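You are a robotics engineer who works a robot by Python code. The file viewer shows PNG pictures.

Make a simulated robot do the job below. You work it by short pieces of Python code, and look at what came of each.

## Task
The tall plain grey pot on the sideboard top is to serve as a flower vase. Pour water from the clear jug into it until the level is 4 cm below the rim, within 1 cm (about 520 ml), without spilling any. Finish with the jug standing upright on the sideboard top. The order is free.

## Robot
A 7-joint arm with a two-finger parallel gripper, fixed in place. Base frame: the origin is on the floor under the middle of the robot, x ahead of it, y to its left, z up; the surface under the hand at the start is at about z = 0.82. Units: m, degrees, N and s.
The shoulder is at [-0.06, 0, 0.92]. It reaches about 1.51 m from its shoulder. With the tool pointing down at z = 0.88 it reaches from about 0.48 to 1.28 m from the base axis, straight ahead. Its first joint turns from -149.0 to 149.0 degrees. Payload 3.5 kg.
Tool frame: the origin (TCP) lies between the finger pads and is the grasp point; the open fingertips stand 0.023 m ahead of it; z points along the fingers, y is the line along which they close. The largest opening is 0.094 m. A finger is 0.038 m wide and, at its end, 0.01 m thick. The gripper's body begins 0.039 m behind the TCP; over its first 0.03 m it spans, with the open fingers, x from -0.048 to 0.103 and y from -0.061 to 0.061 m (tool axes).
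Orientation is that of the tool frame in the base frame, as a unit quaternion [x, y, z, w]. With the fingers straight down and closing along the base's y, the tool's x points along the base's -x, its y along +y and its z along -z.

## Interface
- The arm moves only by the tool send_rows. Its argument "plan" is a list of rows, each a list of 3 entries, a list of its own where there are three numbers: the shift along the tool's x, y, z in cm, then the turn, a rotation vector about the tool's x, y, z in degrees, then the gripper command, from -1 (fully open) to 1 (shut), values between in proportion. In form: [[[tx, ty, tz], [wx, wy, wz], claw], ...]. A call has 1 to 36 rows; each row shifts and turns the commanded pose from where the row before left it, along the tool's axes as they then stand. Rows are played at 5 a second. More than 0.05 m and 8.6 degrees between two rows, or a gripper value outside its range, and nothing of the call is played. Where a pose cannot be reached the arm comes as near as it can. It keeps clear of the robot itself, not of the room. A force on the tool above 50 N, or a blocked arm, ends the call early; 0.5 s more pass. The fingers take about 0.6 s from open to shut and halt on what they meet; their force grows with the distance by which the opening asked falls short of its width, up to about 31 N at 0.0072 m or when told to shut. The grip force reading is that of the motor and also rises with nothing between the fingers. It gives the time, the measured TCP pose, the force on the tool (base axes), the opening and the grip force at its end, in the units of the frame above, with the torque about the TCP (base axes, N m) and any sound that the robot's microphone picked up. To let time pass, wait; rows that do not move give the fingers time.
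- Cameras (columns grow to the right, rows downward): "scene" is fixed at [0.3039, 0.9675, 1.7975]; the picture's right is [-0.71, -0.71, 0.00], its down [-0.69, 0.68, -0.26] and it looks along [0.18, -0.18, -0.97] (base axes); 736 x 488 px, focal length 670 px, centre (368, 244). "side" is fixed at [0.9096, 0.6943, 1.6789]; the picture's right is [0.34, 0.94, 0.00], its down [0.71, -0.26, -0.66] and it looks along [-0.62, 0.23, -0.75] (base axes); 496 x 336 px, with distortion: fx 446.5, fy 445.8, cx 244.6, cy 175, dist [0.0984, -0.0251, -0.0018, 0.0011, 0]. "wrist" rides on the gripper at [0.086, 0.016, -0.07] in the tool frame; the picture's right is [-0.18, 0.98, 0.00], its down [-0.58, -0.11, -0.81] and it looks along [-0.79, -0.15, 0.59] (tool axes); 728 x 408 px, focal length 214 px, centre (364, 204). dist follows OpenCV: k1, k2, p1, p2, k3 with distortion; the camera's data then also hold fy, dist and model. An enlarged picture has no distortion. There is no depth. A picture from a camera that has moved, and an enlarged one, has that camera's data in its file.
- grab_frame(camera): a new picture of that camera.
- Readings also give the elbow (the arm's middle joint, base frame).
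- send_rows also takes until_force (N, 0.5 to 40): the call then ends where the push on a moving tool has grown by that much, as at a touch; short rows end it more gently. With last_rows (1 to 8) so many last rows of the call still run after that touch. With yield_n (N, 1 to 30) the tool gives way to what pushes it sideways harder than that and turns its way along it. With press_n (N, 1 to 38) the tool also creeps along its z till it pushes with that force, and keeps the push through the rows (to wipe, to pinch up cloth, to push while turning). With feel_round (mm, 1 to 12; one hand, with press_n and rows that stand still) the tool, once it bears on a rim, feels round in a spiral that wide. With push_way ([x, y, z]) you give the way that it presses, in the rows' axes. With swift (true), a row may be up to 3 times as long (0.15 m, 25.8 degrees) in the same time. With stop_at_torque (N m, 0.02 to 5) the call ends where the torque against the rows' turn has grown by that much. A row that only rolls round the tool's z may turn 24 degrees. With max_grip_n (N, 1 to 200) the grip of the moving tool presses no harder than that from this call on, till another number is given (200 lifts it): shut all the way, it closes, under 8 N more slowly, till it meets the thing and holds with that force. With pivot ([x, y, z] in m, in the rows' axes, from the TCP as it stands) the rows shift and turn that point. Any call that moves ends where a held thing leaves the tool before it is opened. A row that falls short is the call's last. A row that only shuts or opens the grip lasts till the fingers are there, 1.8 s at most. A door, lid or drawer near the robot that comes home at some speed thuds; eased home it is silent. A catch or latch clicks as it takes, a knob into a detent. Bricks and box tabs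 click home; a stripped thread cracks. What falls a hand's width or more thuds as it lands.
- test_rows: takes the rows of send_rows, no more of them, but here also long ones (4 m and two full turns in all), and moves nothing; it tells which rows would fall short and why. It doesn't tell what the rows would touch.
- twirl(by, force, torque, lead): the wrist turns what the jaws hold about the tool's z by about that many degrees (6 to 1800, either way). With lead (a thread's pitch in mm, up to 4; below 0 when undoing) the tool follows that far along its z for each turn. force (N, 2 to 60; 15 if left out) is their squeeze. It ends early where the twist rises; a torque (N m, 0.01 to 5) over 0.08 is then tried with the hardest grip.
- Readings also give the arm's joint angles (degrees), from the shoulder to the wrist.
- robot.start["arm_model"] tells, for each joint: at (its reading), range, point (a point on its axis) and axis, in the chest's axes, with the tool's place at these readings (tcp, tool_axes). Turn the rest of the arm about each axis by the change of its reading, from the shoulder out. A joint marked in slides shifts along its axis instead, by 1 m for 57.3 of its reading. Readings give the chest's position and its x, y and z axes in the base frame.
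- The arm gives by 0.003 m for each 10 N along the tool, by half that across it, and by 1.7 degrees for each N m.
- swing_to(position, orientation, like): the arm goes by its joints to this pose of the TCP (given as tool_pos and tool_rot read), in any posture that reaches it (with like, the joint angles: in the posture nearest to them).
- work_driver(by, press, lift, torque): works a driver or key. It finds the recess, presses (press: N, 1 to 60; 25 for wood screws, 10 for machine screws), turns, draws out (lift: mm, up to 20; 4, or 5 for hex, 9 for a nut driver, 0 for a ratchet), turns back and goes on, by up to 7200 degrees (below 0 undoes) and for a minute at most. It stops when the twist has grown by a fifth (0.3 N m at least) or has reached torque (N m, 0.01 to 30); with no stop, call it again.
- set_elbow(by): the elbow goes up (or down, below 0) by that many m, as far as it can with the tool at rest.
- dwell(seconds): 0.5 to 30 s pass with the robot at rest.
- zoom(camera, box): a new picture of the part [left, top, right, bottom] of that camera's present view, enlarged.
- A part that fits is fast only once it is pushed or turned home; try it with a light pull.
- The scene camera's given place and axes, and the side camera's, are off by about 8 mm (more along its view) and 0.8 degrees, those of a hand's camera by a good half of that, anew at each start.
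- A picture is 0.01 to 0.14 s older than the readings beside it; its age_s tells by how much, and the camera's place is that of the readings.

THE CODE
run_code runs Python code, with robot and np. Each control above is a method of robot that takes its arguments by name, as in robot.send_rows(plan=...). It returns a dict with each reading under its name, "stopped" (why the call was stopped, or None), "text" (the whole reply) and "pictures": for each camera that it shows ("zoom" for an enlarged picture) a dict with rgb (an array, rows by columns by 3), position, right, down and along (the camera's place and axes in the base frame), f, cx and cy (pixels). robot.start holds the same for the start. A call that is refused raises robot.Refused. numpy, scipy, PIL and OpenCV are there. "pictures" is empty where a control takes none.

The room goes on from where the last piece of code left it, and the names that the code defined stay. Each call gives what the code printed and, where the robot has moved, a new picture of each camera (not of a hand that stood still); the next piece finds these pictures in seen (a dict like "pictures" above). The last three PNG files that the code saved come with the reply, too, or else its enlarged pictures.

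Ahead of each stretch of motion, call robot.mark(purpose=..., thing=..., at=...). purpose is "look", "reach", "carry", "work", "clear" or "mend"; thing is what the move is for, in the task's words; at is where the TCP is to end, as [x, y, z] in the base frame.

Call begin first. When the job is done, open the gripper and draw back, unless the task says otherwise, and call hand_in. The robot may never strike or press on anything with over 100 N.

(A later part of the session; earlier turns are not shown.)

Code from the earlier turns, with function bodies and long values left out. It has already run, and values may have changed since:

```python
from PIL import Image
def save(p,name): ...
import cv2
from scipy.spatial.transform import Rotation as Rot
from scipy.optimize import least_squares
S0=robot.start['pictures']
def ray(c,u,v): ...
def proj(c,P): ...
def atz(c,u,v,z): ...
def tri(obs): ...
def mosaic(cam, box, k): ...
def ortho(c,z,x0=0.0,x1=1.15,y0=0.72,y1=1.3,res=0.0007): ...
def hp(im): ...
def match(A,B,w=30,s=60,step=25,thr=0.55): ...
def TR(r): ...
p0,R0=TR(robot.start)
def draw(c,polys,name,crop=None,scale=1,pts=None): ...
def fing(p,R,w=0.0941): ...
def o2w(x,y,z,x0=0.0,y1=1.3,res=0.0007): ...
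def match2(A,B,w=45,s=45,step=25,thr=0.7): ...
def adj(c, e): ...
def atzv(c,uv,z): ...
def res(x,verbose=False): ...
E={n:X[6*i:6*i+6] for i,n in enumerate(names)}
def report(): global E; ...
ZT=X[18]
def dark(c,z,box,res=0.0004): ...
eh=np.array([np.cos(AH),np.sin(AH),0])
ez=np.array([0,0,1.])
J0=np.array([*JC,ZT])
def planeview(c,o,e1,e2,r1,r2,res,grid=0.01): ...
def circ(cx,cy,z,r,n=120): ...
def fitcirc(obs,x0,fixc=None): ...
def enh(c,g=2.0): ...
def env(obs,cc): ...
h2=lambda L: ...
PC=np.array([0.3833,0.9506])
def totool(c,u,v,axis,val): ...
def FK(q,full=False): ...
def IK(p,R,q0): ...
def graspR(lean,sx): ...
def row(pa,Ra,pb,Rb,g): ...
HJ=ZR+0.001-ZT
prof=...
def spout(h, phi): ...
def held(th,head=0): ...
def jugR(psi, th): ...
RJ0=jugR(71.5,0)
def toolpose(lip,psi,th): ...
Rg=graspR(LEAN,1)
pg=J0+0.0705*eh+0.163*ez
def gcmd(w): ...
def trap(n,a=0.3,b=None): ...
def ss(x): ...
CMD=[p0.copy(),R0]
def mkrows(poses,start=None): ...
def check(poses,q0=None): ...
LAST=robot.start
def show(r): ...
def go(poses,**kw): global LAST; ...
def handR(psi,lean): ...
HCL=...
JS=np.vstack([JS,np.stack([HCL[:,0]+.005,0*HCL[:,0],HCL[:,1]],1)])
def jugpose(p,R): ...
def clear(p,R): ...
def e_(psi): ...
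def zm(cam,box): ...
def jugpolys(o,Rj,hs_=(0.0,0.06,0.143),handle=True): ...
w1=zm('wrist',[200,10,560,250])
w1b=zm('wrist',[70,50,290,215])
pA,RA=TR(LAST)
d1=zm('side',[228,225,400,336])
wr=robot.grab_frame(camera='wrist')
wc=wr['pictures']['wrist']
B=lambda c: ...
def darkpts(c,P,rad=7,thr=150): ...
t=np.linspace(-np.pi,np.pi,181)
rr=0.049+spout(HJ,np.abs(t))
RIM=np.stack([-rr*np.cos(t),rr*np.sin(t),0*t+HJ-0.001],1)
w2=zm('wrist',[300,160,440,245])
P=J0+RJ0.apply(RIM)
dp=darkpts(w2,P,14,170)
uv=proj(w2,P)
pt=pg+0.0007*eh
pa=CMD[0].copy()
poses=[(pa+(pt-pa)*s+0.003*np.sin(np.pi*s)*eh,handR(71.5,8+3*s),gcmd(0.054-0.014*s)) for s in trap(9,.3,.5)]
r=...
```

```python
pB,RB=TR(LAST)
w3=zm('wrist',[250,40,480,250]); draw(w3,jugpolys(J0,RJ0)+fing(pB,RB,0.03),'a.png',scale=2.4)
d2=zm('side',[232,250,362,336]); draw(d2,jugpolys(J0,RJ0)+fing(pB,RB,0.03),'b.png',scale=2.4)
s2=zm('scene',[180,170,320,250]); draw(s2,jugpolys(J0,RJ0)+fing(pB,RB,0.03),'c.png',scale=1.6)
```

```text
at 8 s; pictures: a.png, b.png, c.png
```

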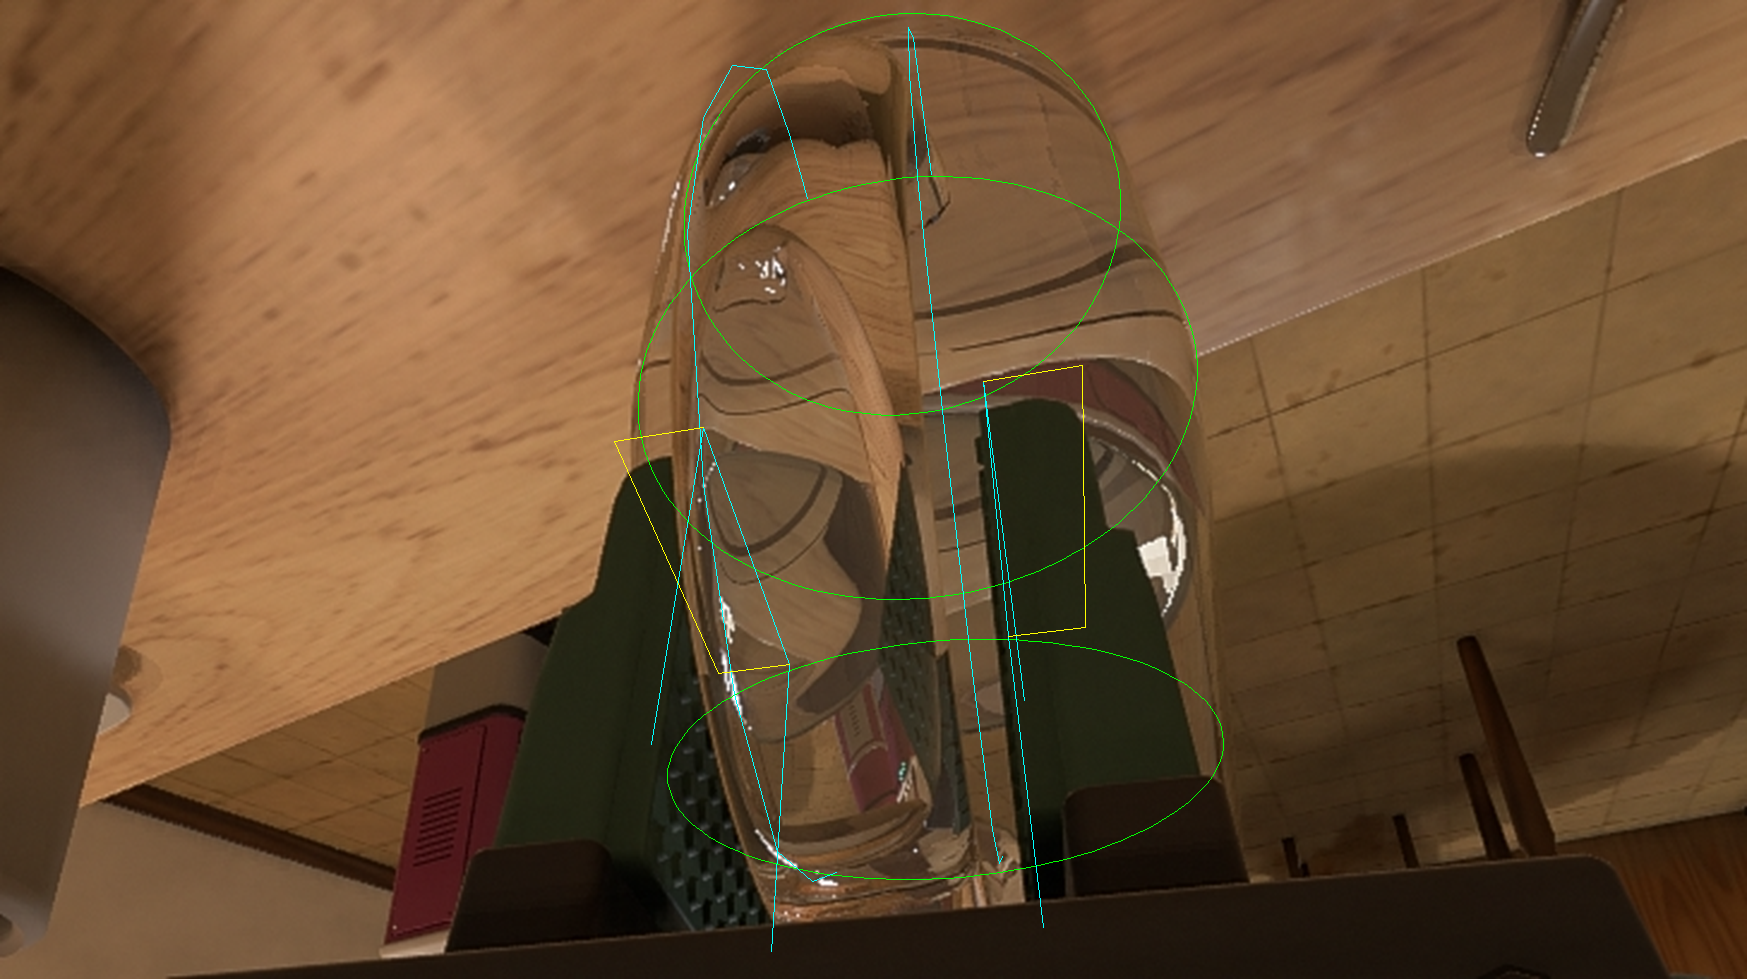

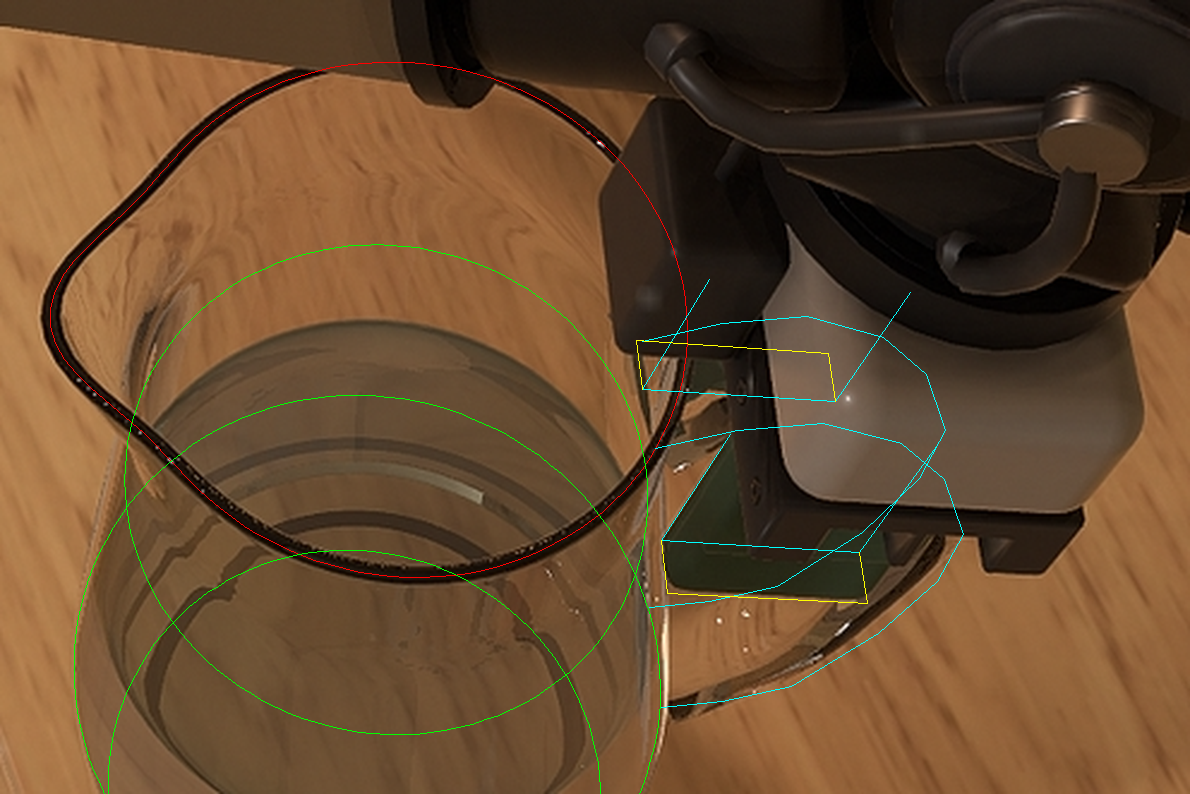

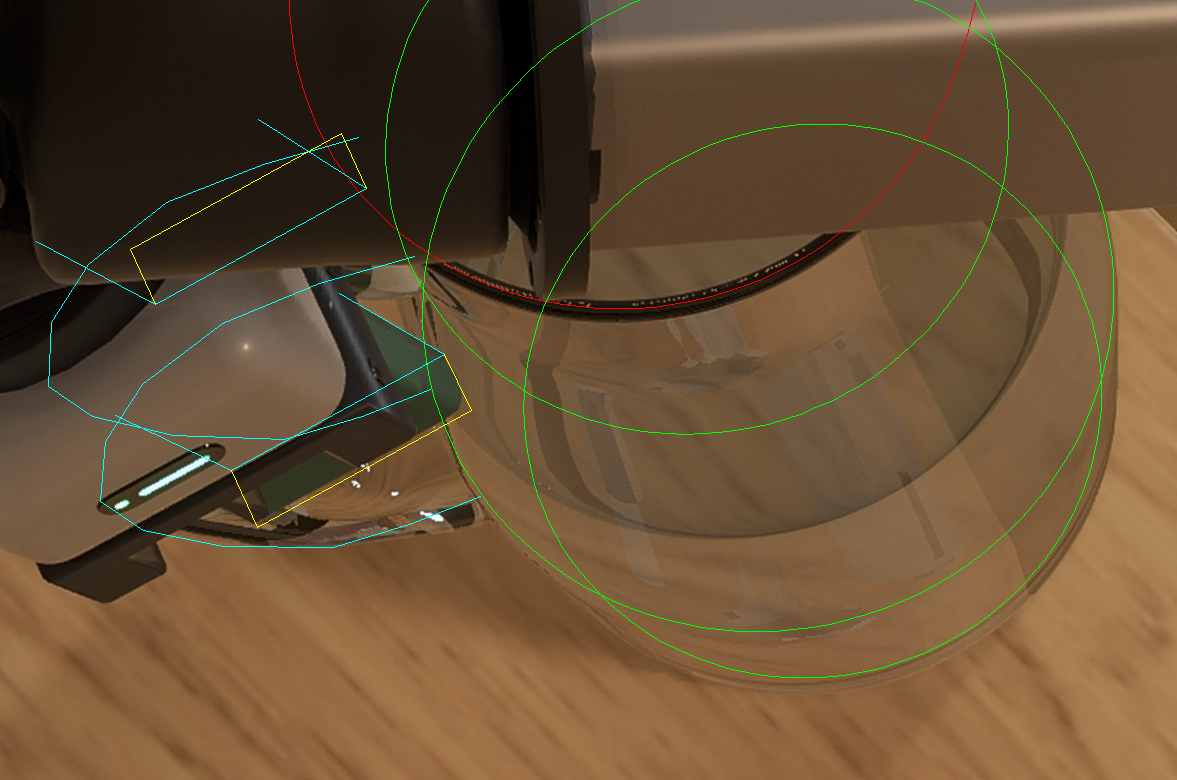

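```python
HCL=np.array([(0.046,0.174),(0.06,0.18),(0.072,0.183),(0.0825,0.18),(0.0925,0.171),(0.101,0.158),(0.105,0.14),(0.105,0.125),(0.101,0.11),(0.091,0.086),(0.08,0.068),(0.07,0.063),(0.058,0.06)])
pg=J0+0.092*eh+0.1515*ez
robot.mark(purpose='mend',thing='clear jug (handle)',at=[float(x) for x in pg])
pa=CMD[0].copy(); d=pg-pa; dh=np.array([d[0],d[1],0]); dz=np.array([0,0,d[2]]); g4=gcmd(0.04)
poses=[(pa,Rg,g4)]+[(pa+dh*a+dz*b,Rg,g4) for a,b in [(0.15,0),(0.5,0.03),(0.85,0.15),(1,0.5),(1,0.85),(1,1)]]
r=go(poses)
if r['stopped'] is None and np.linalg.norm(r['wrist_force'])<2.5:
    r=go([(pg,Rg,1.0)]); print(r['text'])
pB,RB=TR(LAST)
w3=zm('wrist',[250,40,480,250]); draw(w3,jugpolys(J0,RJ0)+fing(pB,RB,r['width']+.002),'a.png',scale=2)
d2=zm('side',[232,250,362,336]); draw(d2,jugpolys(J0,RJ0)+fing(pB,RB,r['width']+.002),'b.png',scale=2.4)
```

```text
t 9.5 stopped None pos [0.6361 0.9431 0.9732] err mm [-0.4  0.7  2.7] rot err [ 0.05 -0.09 -0.22] F [-0.4, -0.3, -0.1] M [0.01, 0.0, 0.02] w 0.0401 0.0 q [-54.0, 100.6, 19.6, 19.6, -3.5, -110.8, 161.6]
t 10.2 stopped None pos [0.638  0.9447 0.9712] err mm [1.5 2.3 0.7] rot err [-0.1  -0.05  0.04] F [1.5, 2.5, 0.4] M [-0.05, -0.01, 0.01] w 0.0208 31.1 q [-54.0, 100.5, 19.6, 19.6, -3.5, -110.9, 161.6]
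time_s: 10.2
tool_pos: [0.638, 0.9447, 0.9712]
tool_rot: [0.808, 0.582, -0.078, 0.057]
wrist_force: [1.5, 2.5, 0.4]
mean force: [0.16, 0.48, -0.17]
moment: [-0.05, -0.01, 0.01]
width: 0.0208
grasp_force: 31.1
joint angles: [-54.0, 100.5, 19.6, 19.6, -3.5, -110.9, 161.6]
elbow: [0.5908, 0.8926, 1.1247]
joints allow a turn about the tool's z of: [10.0, -140.0]
chest position: [-0.0603, 0.002, 0.9192]
chest axes: [[1.0, 0.0, 0.0002], [0.0, 1.0, -0.0019], [-0.0002, 0.0019, 1.0]]
at 10 s; pictures: scene, wrist, side, a.png, b.png
```

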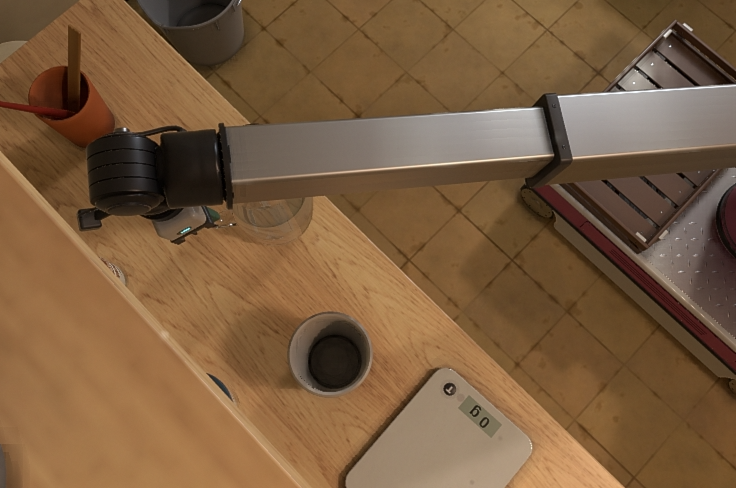

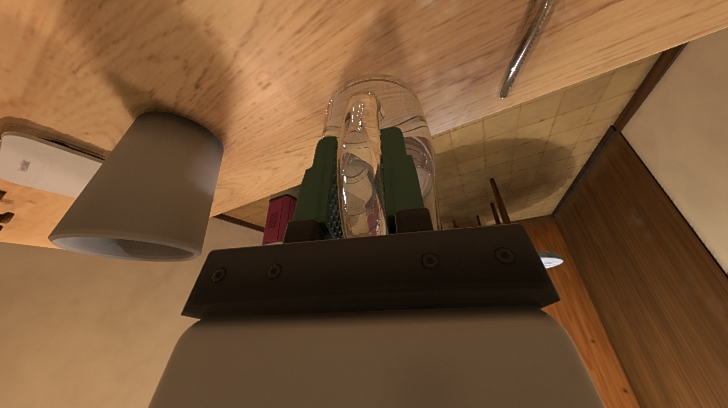

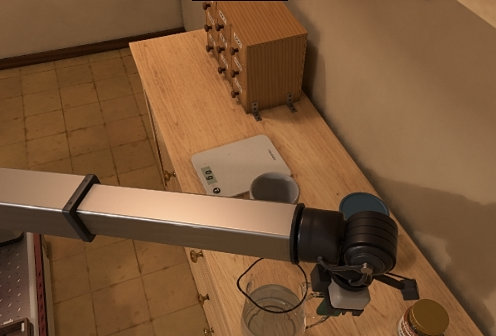

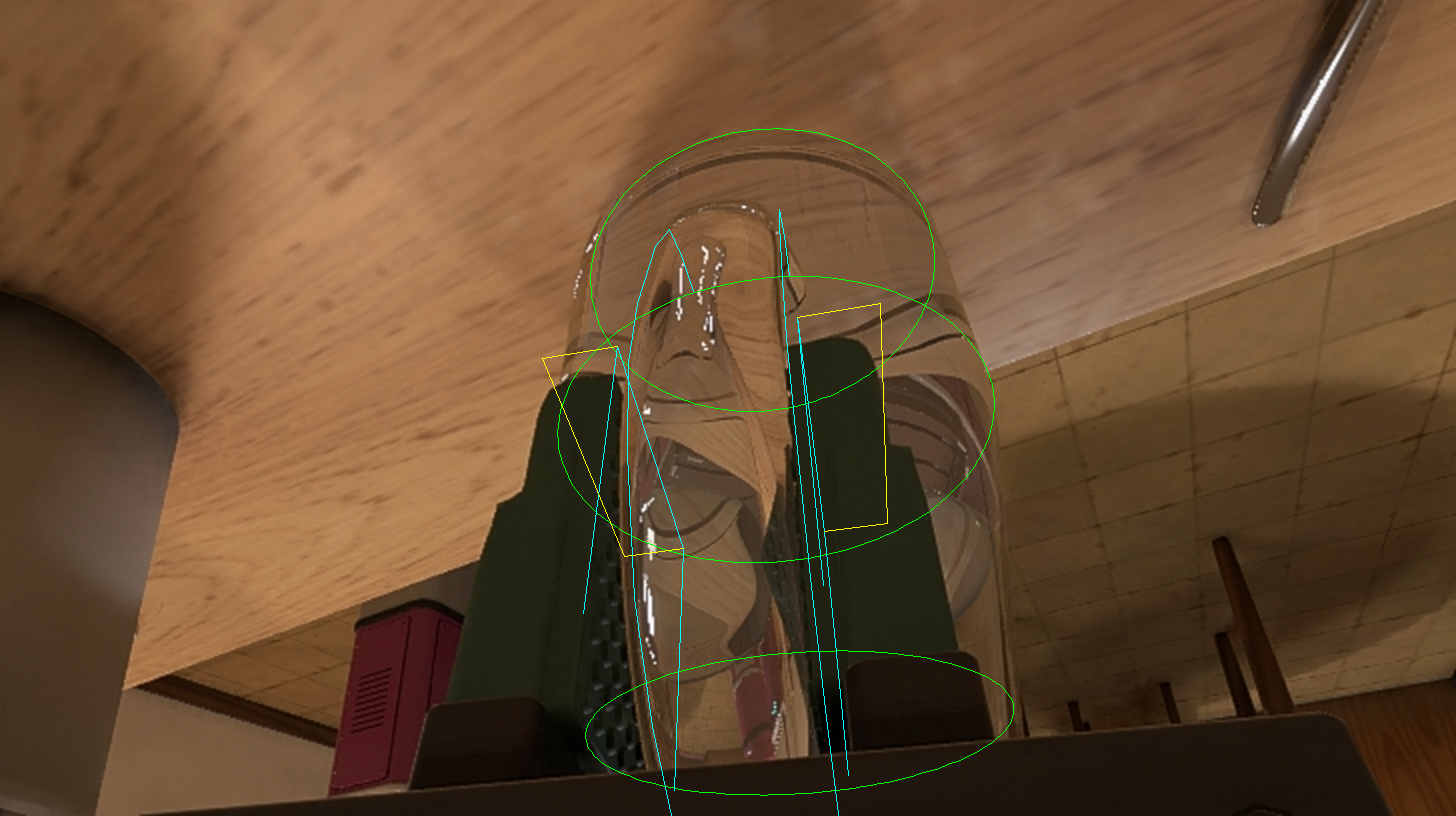

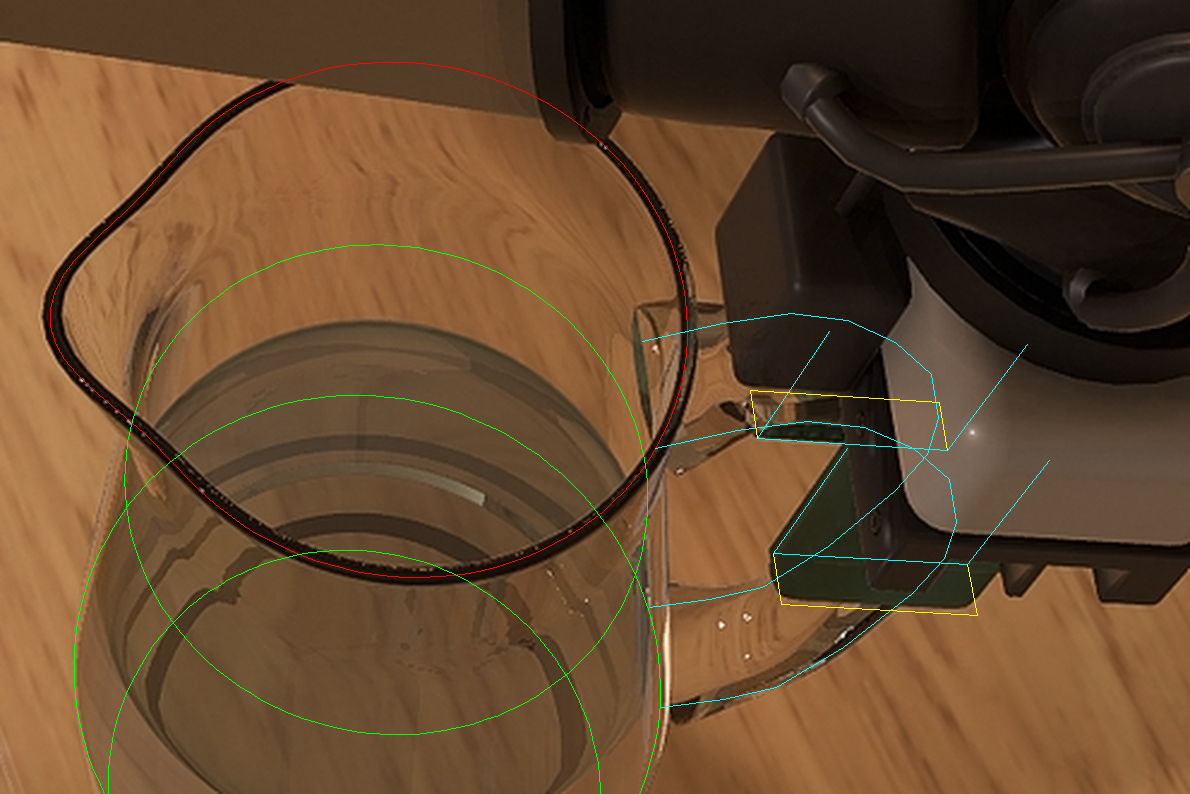

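```python
JS=np.vstack([JS[:-11],np.stack([HCL[:,0]+.005,0*HCL[:,0],HCL[:,1]],1)])
Rjt=RJ0.inv()*Rg; pjt=RJ0.inv().apply(pg-J0)
WREF=robot.zoom(camera='wrist',box=[290,50,460,245])['pictures']['zoom']
FE=np.array([-0.052,0,0]); fe0=J0+RJ0.apply(FE)
def byjug(pt_j,pt_w,psi,th):
    Rj=jugR(psi,th); o=pt_w-Rj.apply(pt_j); return o+Rj.apply(pjt),Rj*Rjt
poses=[(*byjug(FE,fe0+ez*(0.004*s+0.046*s**3)+eh*0.01*s**4,71.5,20*s),1.0) for s in trap(13,.25,.35)]
Q=check(poses)
robot.mark(purpose='carry',thing='clear jug',at=[float(x) for x in poses[-1][0]])
r=go(poses); print(r['text'])
pB,RB=TR(LAST); o,Rj=jugpose(pB,RB)
W2=robot.zoom(camera='wrist',box=[290,50,460,245])['pictures']['zoom']
Image.fromarray(np.vstack([WREF['rgb'],W2['rgb']])).save('a.png')
d2=zm('side',[170,200,374,336]); draw(d2,jugpolys(o,Rj)+fing(pB,RB,r['width']+.002),'b.png',scale=2.4)
s2=zm('scene',[160,100,385,250]); draw(s2,jugpolys(o,Rj)+fing(pB,RB,r['width']+.002),'c.png',scale=1.5)
```

```text
n 13 max step 1.3 2.11 j6 -110.5 j7 161.6 every row is in reach
t 13.1 stopped None pos [0.6206 0.8964 1.0606] err mm [ 0.1  1.9 -0.1] rot err [ 0.17 -0.21  0.04] F [-0.1, -0.7, -17.6] M [0.16, -0.01, 0.05] w 0.031 31.3 q [-52.2, 105.9, 17.2, 17.2, 3.0, -97.2, 161.4]
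time_s: 13.1
tool_pos: [0.6206, 0.8964, 1.0606]
tool_rot: [0.809, 0.583, 0.066, -0.046]
wrist_force: [-0.1, -0.7, -17.6]
moment: [0.16, -0.01, 0.05]
width: 0.031
grasp_force: 31.3
joint angles: [-52.2, 105.9, 17.2, 17.2, 3.0, -97.2, 161.4]
elbow: [0.5521, 0.79, 1.2042]
joints allow a turn about the tool's z of: [10.0, -330.0]
chest position: [-0.0602, 0.0015, 0.9189]
chest axes: [[1.0, 0.0, 0.0], [0.0, 1.0, -0.0024], [0.0, 0.0024, 1.0]]
at 13 s; pictures: scene, wrist, side, a.png, b.png, c.png
```

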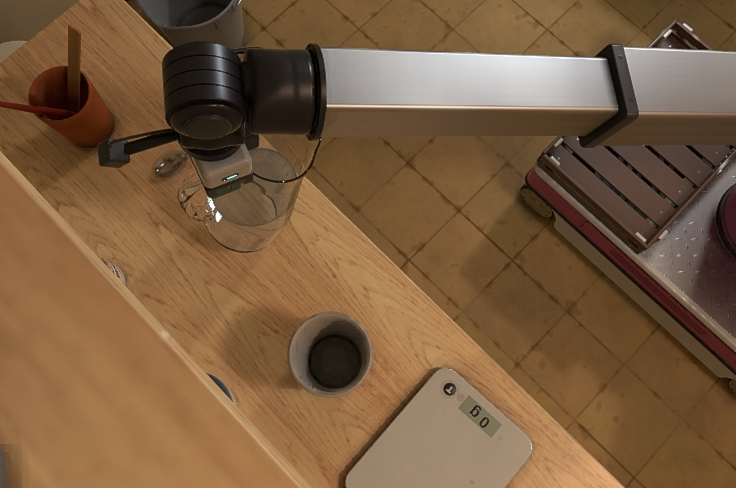

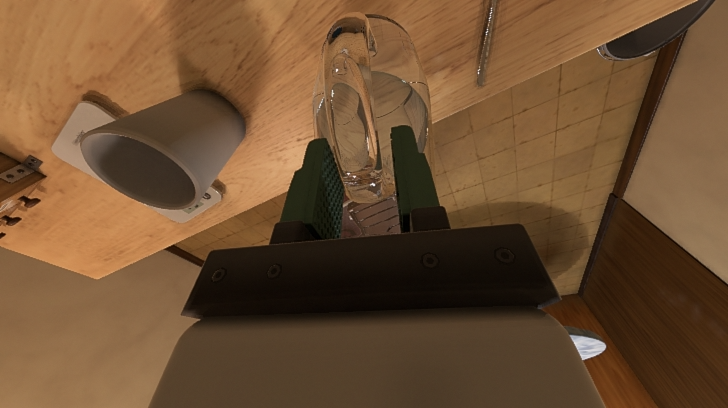

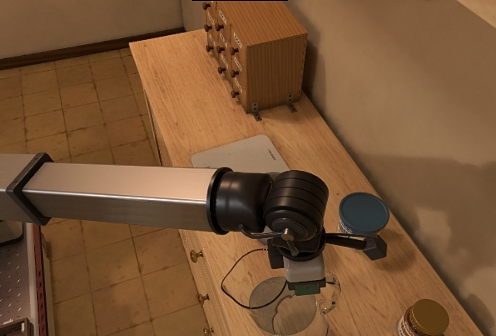

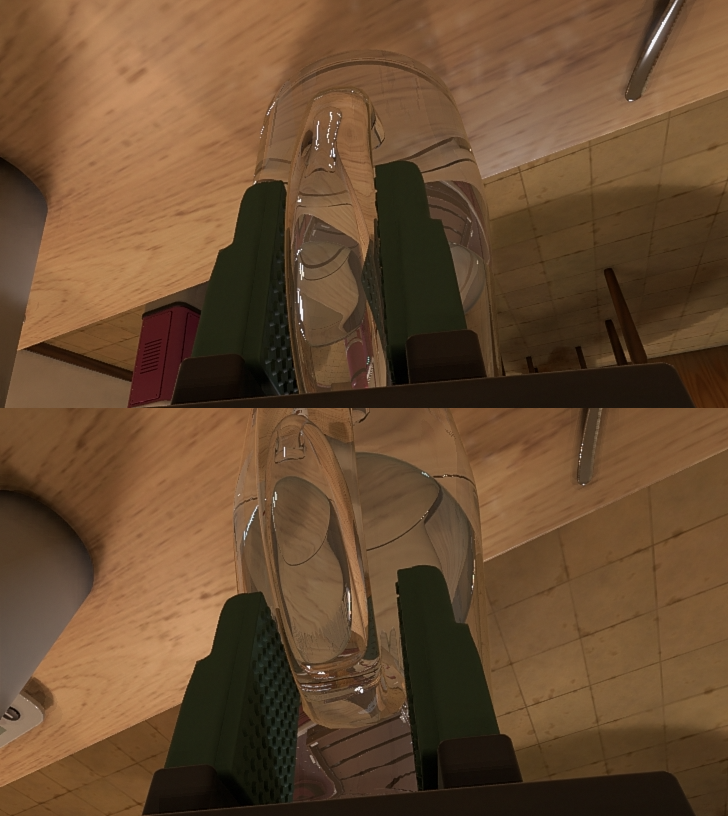

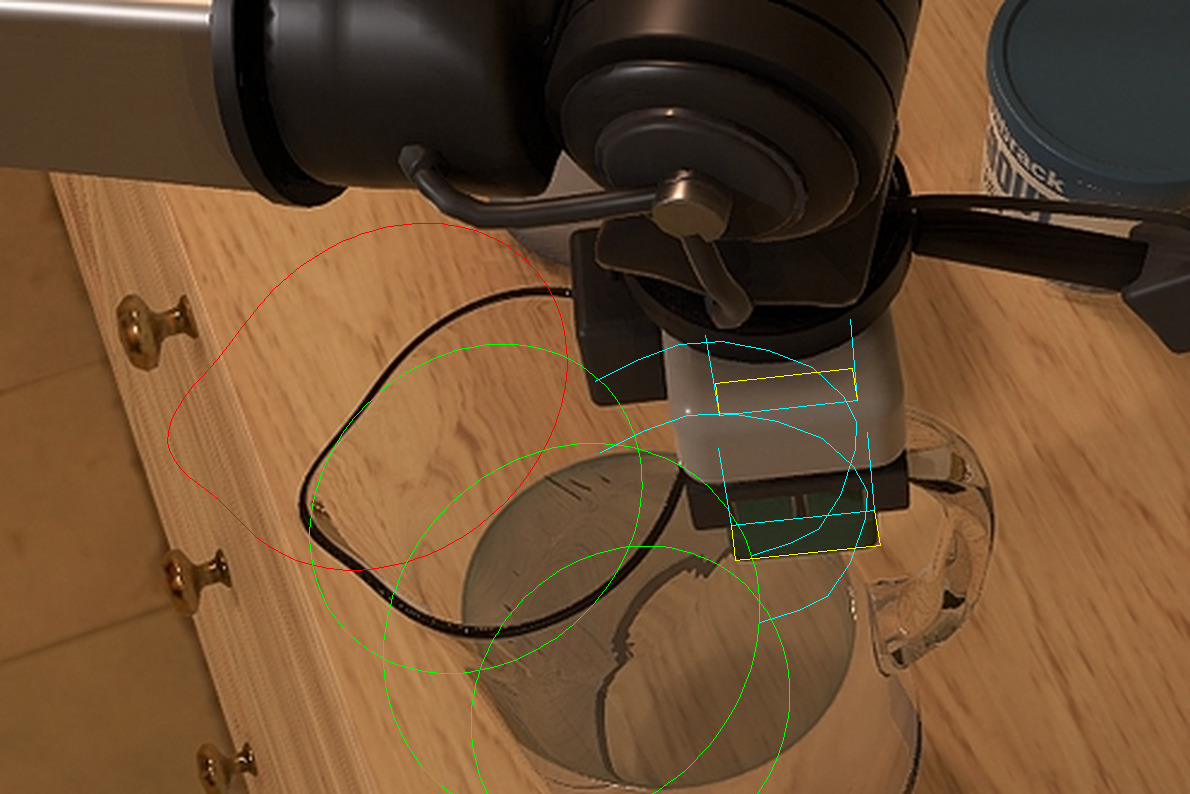

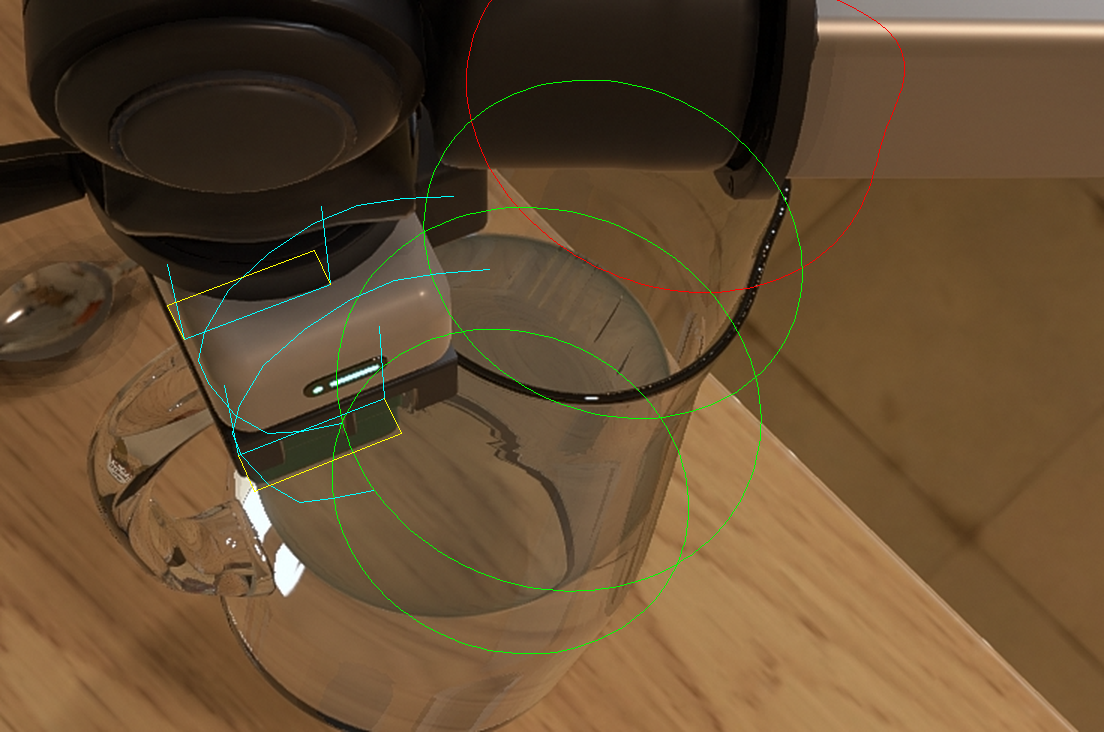

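```python
def fitjug(obs,o0,Rj0,prior=1.0):
    tt=np.linspace(-np.pi,np.pi,721); rr=0.049+spout(HJ,np.abs(tt)); RM=np.stack([-rr*np.cos(tt),rr*np.sin(tt),0*tt+HJ-0.001],1)
    def pose(x): 
        Rj=Rj0*Rot.from_rotvec(x[3:]); cen=o0+Rj0.apply([0,0,HJ])+x[:3]; return cen-Rj.apply([0,0,HJ]),Rj
    def f(x):
        o,Rj=pose(x); P=o+Rj.apply(RM); out=[]
        for c,uv in obs:
            q=proj(c,P); uv=np.array(uv,float); D=np.linalg.norm(uv[:,None]-q[None],axis=2); i=D.argmin(1)
            tg=q[(i+1)%720]-q[(i-1)%720]; tg/=np.linalg.norm(tg,axis=1)[:,None]; dd=uv-q[i]
            out+=list((dd[:,0]*tg[:,1]-dd[:,1]*tg[:,0])/c['f']*((P[i]-c['position'])@c['along'])*1000)
        return np.r_[out,x[:3]*10*prior,x[3:]*2*prior]
    s=least_squares(f,np.zeros(6),x_scale=[.01]*3+[.1]*3,loss='soft_l1',f_scale=0.5)
    print('rms mm',np.sqrt(np.mean(s.fun[:-6]**2))); return pose(s.x)
def angles(Rj):
    u=Rj.apply([0,0,1]); y=Rj.apply([0,1,0]); psi=np.degrees(np.arctan2(-y[0],y[1])); e=e_(psi)
    return round(psi,2),round(np.degrees(np.arctan2(-u@e,u[2])),2),round(np.degrees(np.arcsin(y[2])),2)
sc=lambda L,k:[(u/k,v/k) for u,v in L]
obs=[(d2,sc([(570,292),(500,297),(450,318),(400,362),(350,425),(315,470),(303,500),(315,537),(370,580),(420,618),(490,633),(560,620),(620,580),(660,522),(681,472)],2.4)),
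     (s2,sc([(785,190),(768,250),(750,305),(715,355),(660,387),(590,398),(520,388),(460,355)],1.5))]
oJ,RJ=fitjug(obs,o+np.array([0.015,0.045,-0.04]),jugR(71.5,25))
print(oJ,angles(RJ),'lowest',(oJ+RJ.apply(JS))[:,2].min()-ZT)
print('TCP in jug',RJ.inv().apply(pB-oJ),'tool z in jug',(RJ.inv()*RB).apply([0,0,1]))
w3=zm('wrist',[230,0,500,250])
draw(w3,jugpolys(oJ,RJ)+fing(pB,RB,0.032),'a.png',scale=2.2)
draw(d2,jugpolys(oJ,RJ),'b.png',scale=2); draw(s2,jugpolys(oJ,RJ),'c.png',scale=1.3)
```

```text
rms mm 0.3358140525412214
[0.6214 0.9045 0.8547] (np.float64(72.38), np.float64(22.9), np.float64(0.37)) lowest 0.015450257838056647
TCP in jug [ 0.0727 -0.0003  0.1928] tool z in jug [-0.2364 -0.0112 -0.9716]
at 13 s; pictures: a.png, b.png, c.png
```

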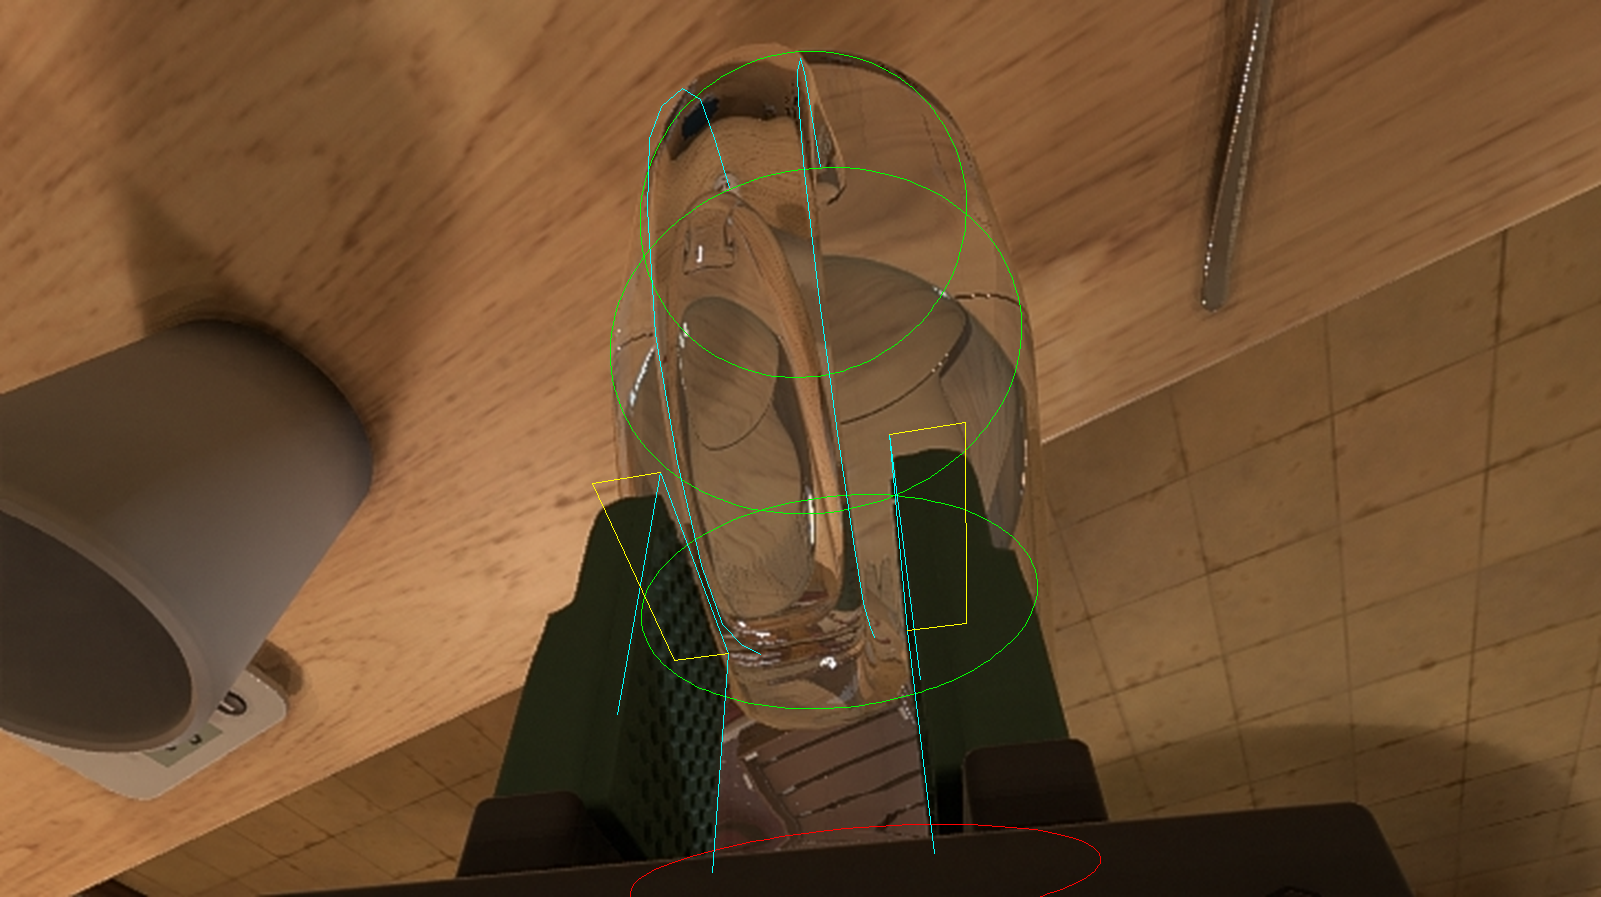

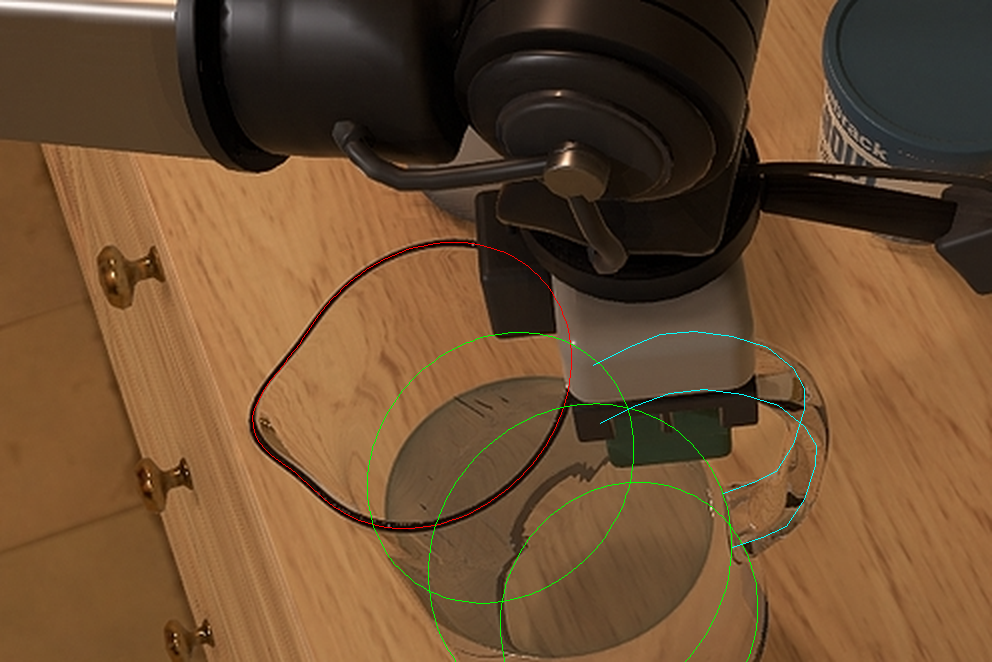

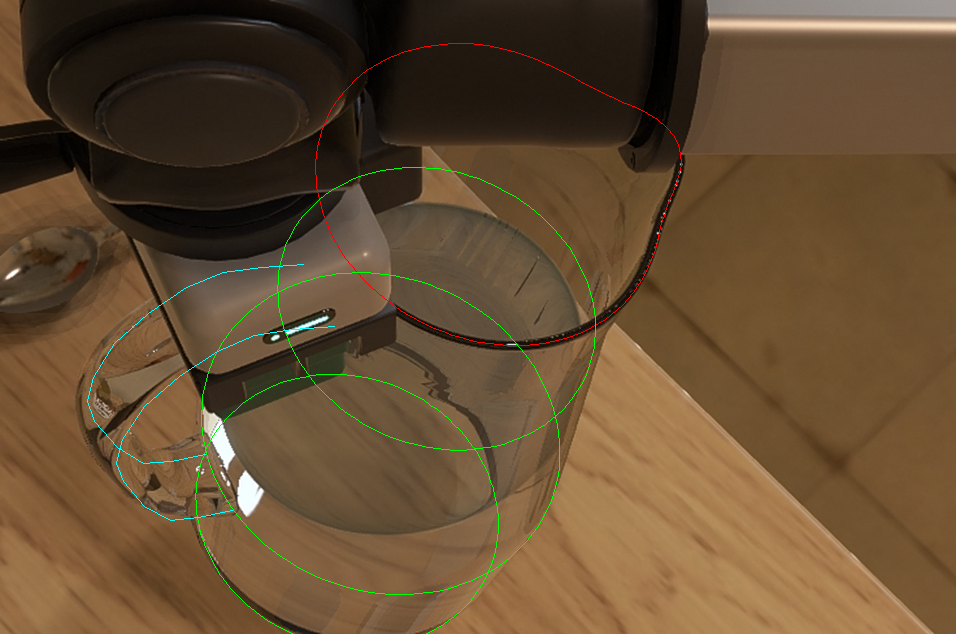

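```python
PV=np.array([0.051,0,0.175]); pv_t=RB.inv().apply(oJ+RJ.apply(PV)-pB)
psi1,th1,_=angles(RJ); fe1=oJ+RJ.apply(FE)
pv_start=CMD[0]+CMD[1].apply(pv_t); off=pv_start-(oJ+RJ.apply(PV)); print(pv_t,off,fe1)
def lowz(Rj): return (Rj.apply(JS-FE))[:,2].min()
z0=fe1[2]+lowz(RJ)-ZT
poses=[]; n=17
for s in trap(n,.2,.3):
    a=ss(s/0.36); b=np.clip((s-0.26)/0.74,0,1); b=0.5*b+0.5*ss(b)
    th=th1*(1-b); Rj=jugR(psi1,th); fe=fe1.copy(); fe[2]=ZT-lowz(Rj)+z0*(1-a)-0.0005*a
    pv=fe+Rj.apply(PV-FE)+off*np.array([1,1,1-a])
    R=handR(71.5+(psi1-71.5)*b,-9+19*b); poses.append((pv-R.apply(pv_t),R,1.0))
for p,R,g in poses[::2]: print(p)
q=LAST['joint angles']
print(IK(poses[-1][0],poses[-1][1],q))
robot.mark(purpose='mend',thing='clear jug',at=[float(x) for x in poses[-1][0]])
r=go(poses); print(r['text'])
```

```text
[-0.0169 -0.0004  0.0224] [-0.0002 -0.002   0.0001] [0.6068 0.8589 0.8345]
[0.6192 0.8949 1.0606]
[0.6192 0.8949 1.057 ]
[0.6193 0.8951 1.0474]
[0.6235 0.9085 1.0417]
[0.6296 0.9277 1.036 ]
[0.636  0.948  1.0276]
[0.6413 0.9649 1.0187]
[0.6438 0.9729 1.0138]
[0.6443 0.9746 1.0127]
[ -54.5684  102.0134   20.5812   20.5812   -3.2686 -111.5105  161.2408]
t 17.0 stopped None pos [0.6446 0.9766 1.0161] err mm [0.3 2.  3.4] rot err [-0.1   0.01 -0.18] F [0.7, 4.8, -3.5] M [0.11, -0.05, 0.01] w 0.031 30.7 q [-54.6, 102.3, 20.6, 20.6, -3.3, -111.8, 161.4]
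time_s: 17.0
tool_pos: [0.6446, 0.9766, 1.0161]
tool_rot: [0.805, 0.587, -0.071, 0.052]
wrist_force: [0.7, 4.8, -3.5]
moment: [0.11, -0.05, 0.01]
width: 0.031
grasp_force: 30.7
joint angles: [-54.6, 102.3, 20.6, 20.6, -3.3, -111.8, 161.4]
elbow: [0.5979, 0.9235, 1.169]
joints allow a turn about the tool's z of: [10.0, -140.0]
chest position: [-0.0604, 0.0013, 0.919]
chest axes: [[1.0, 0.0, 0.0002], [0.0, 1.0, -0.0022], [-0.0002, 0.0022, 1.0]]
at 17 s; pictures: scene, wrist, side
```

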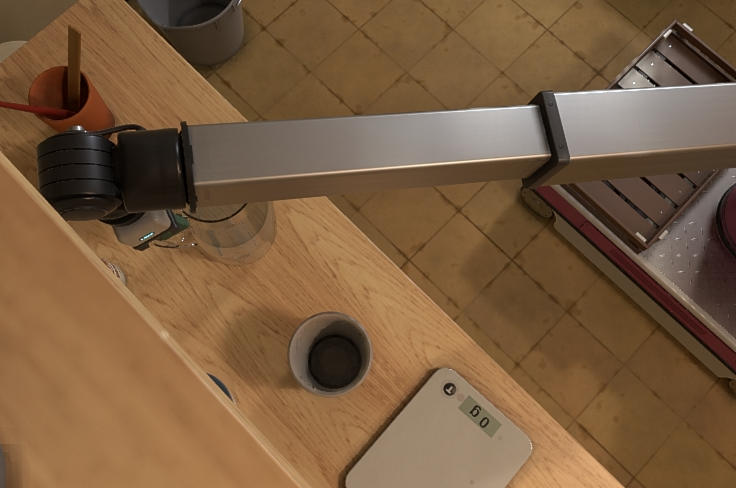

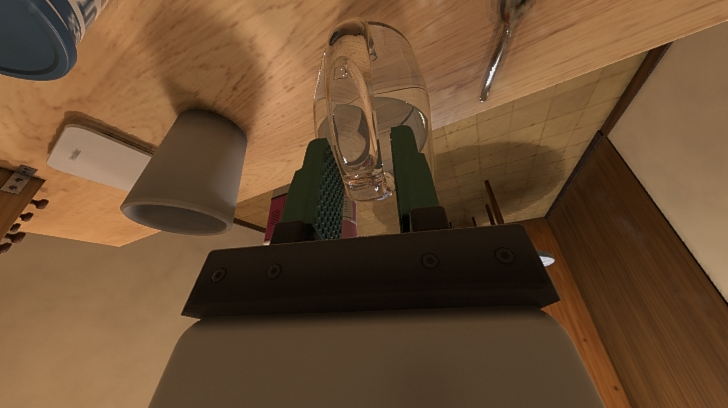

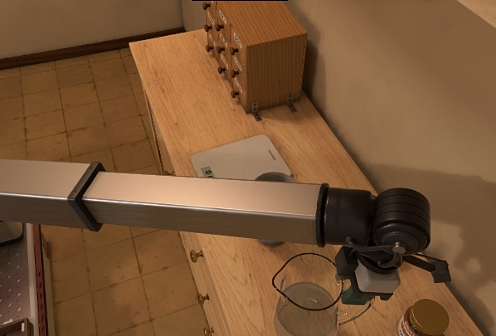

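```python
def autofit(cams,o,Rj,rads=(14,6),thr=150):
    for rad in rads:
        obs=[]
        for c in cams:
            P=o+Rj.apply(RIM); uv=proj(c,P); H,W=c['rgb'].shape[:2]
            dp=[u for i,u in darkpts(c,P,rad,thr) if rad+2<u[0]<W-rad-2 and rad+2<u[1]<H-rad-2]
            if len(dp)>3: obs.append((c,dp))
        print([len(x[1]) for x in obs],end=' ')
        o,Rj=fitjug(obs,o,Rj)
    return o,Rj
pB,RB=TR(LAST)
d3=zm('side',[255,240,395,334]); s3=zm('scene',[150,175,300,275])
oJ,RJ=autofit([d3,s3],np.array([0.6226,0.9065,ZT+.001]),jugR(72.4,1.5))
print(oJ,angles(RJ),'lowest',(oJ+RJ.apply(JS))[:,2].min()-ZT,'TCP in jug',RJ.inv().apply(pB-oJ))
draw(d3,jugpolys(oJ,RJ)+[(oJ+RJ.apply(circ(0,0,0.1006,0.0534)),'magenta')],'b.png',scale=2); draw(s3,jugpolys(oJ,RJ)+[(oJ+RJ.apply(circ(0,0,0.1006,0.0534)),'magenta')],'c.png',scale=1.3)
```

```text
[89, 21] rms mm 1.746122939273525
[170, 17] rms mm 0.251511597738542
[0.6227 0.9142 0.82  ] (np.float64(72.57), np.float64(1.19), np.float64(0.53)) lowest -0.0002045136988124696 TCP in jug [ 0.0701 -0.0004  0.1947]
at 17 s; pictures: b.png, c.png
```

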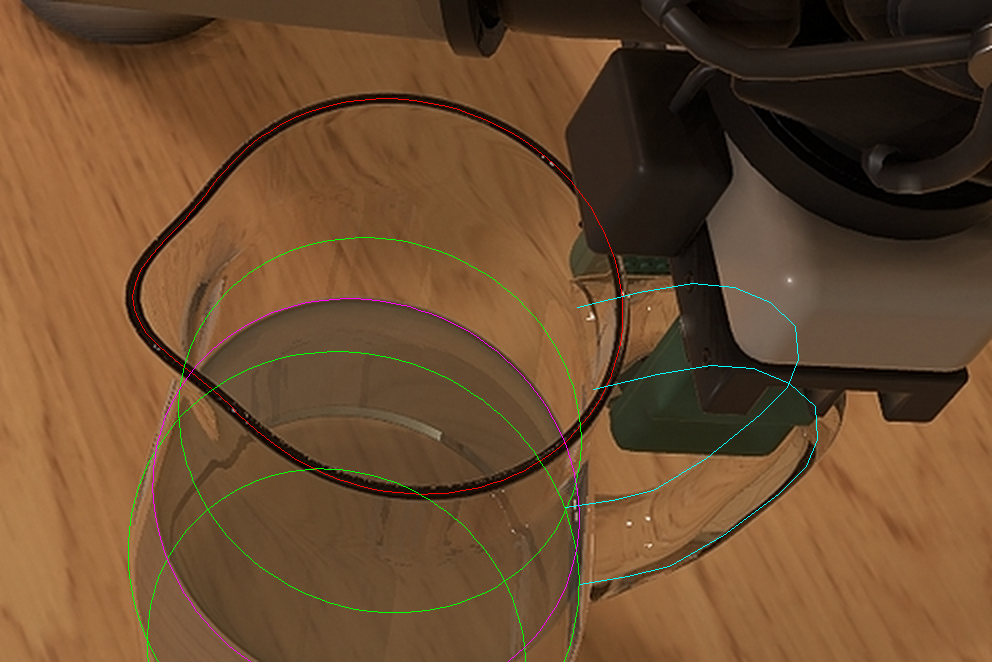

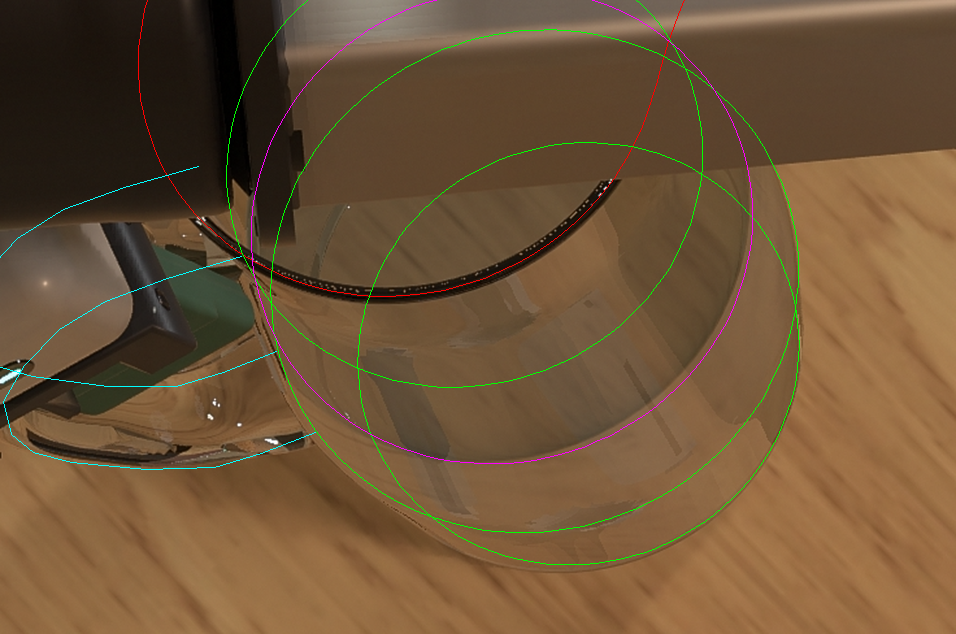

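```python
pa,Ra=CMD[0].copy(),CMD[1]
d=0.0038*e_(72.5)-0.0026*ez
r=go([(pa+d*s,Ra,1.0) for s in (0.3,0.75,1)])
pB,RB=TR(LAST)
d3=zm('side',[255,240,395,334]); s3=zm('scene',[150,175,300,275])
oJ,RJ=autofit([d3,s3],np.array([0.6227,0.9142,ZT]),jugR(72.5,0),rads=(10,6))
print(oJ,angles(RJ),'rim centre',oJ+RJ.apply([0,0,HJ]),'TCP in jug',RJ.inv().apply(pB-oJ))
```

```text
t 17.8 stopped None pos [0.6462 0.9815 1.0138] err mm [0.7 3.3 3.7] rot err [-0.37 -0.19 -0.16] F [0.1, 4.8, -1.8] M [0.05, -0.01, -0.01] w 0.031 30.3 q [-54.6, 102.2, 20.7, 20.7, -3.4, -111.8, 161.5]
[169, 14] rms mm 0.309644420855192
[166, 18] rms mm 0.24822682077336616
[0.6212 0.915  0.8182] (np.float64(72.46), np.float64(0.31), np.float64(0.83)) rim centre [0.6237 0.913  1.0283] TCP in jug [ 0.072  -0.001   0.1953]
at 18 s; pictures: scene, wrist, side, 104_zoom.png, 105_zoom.png
```

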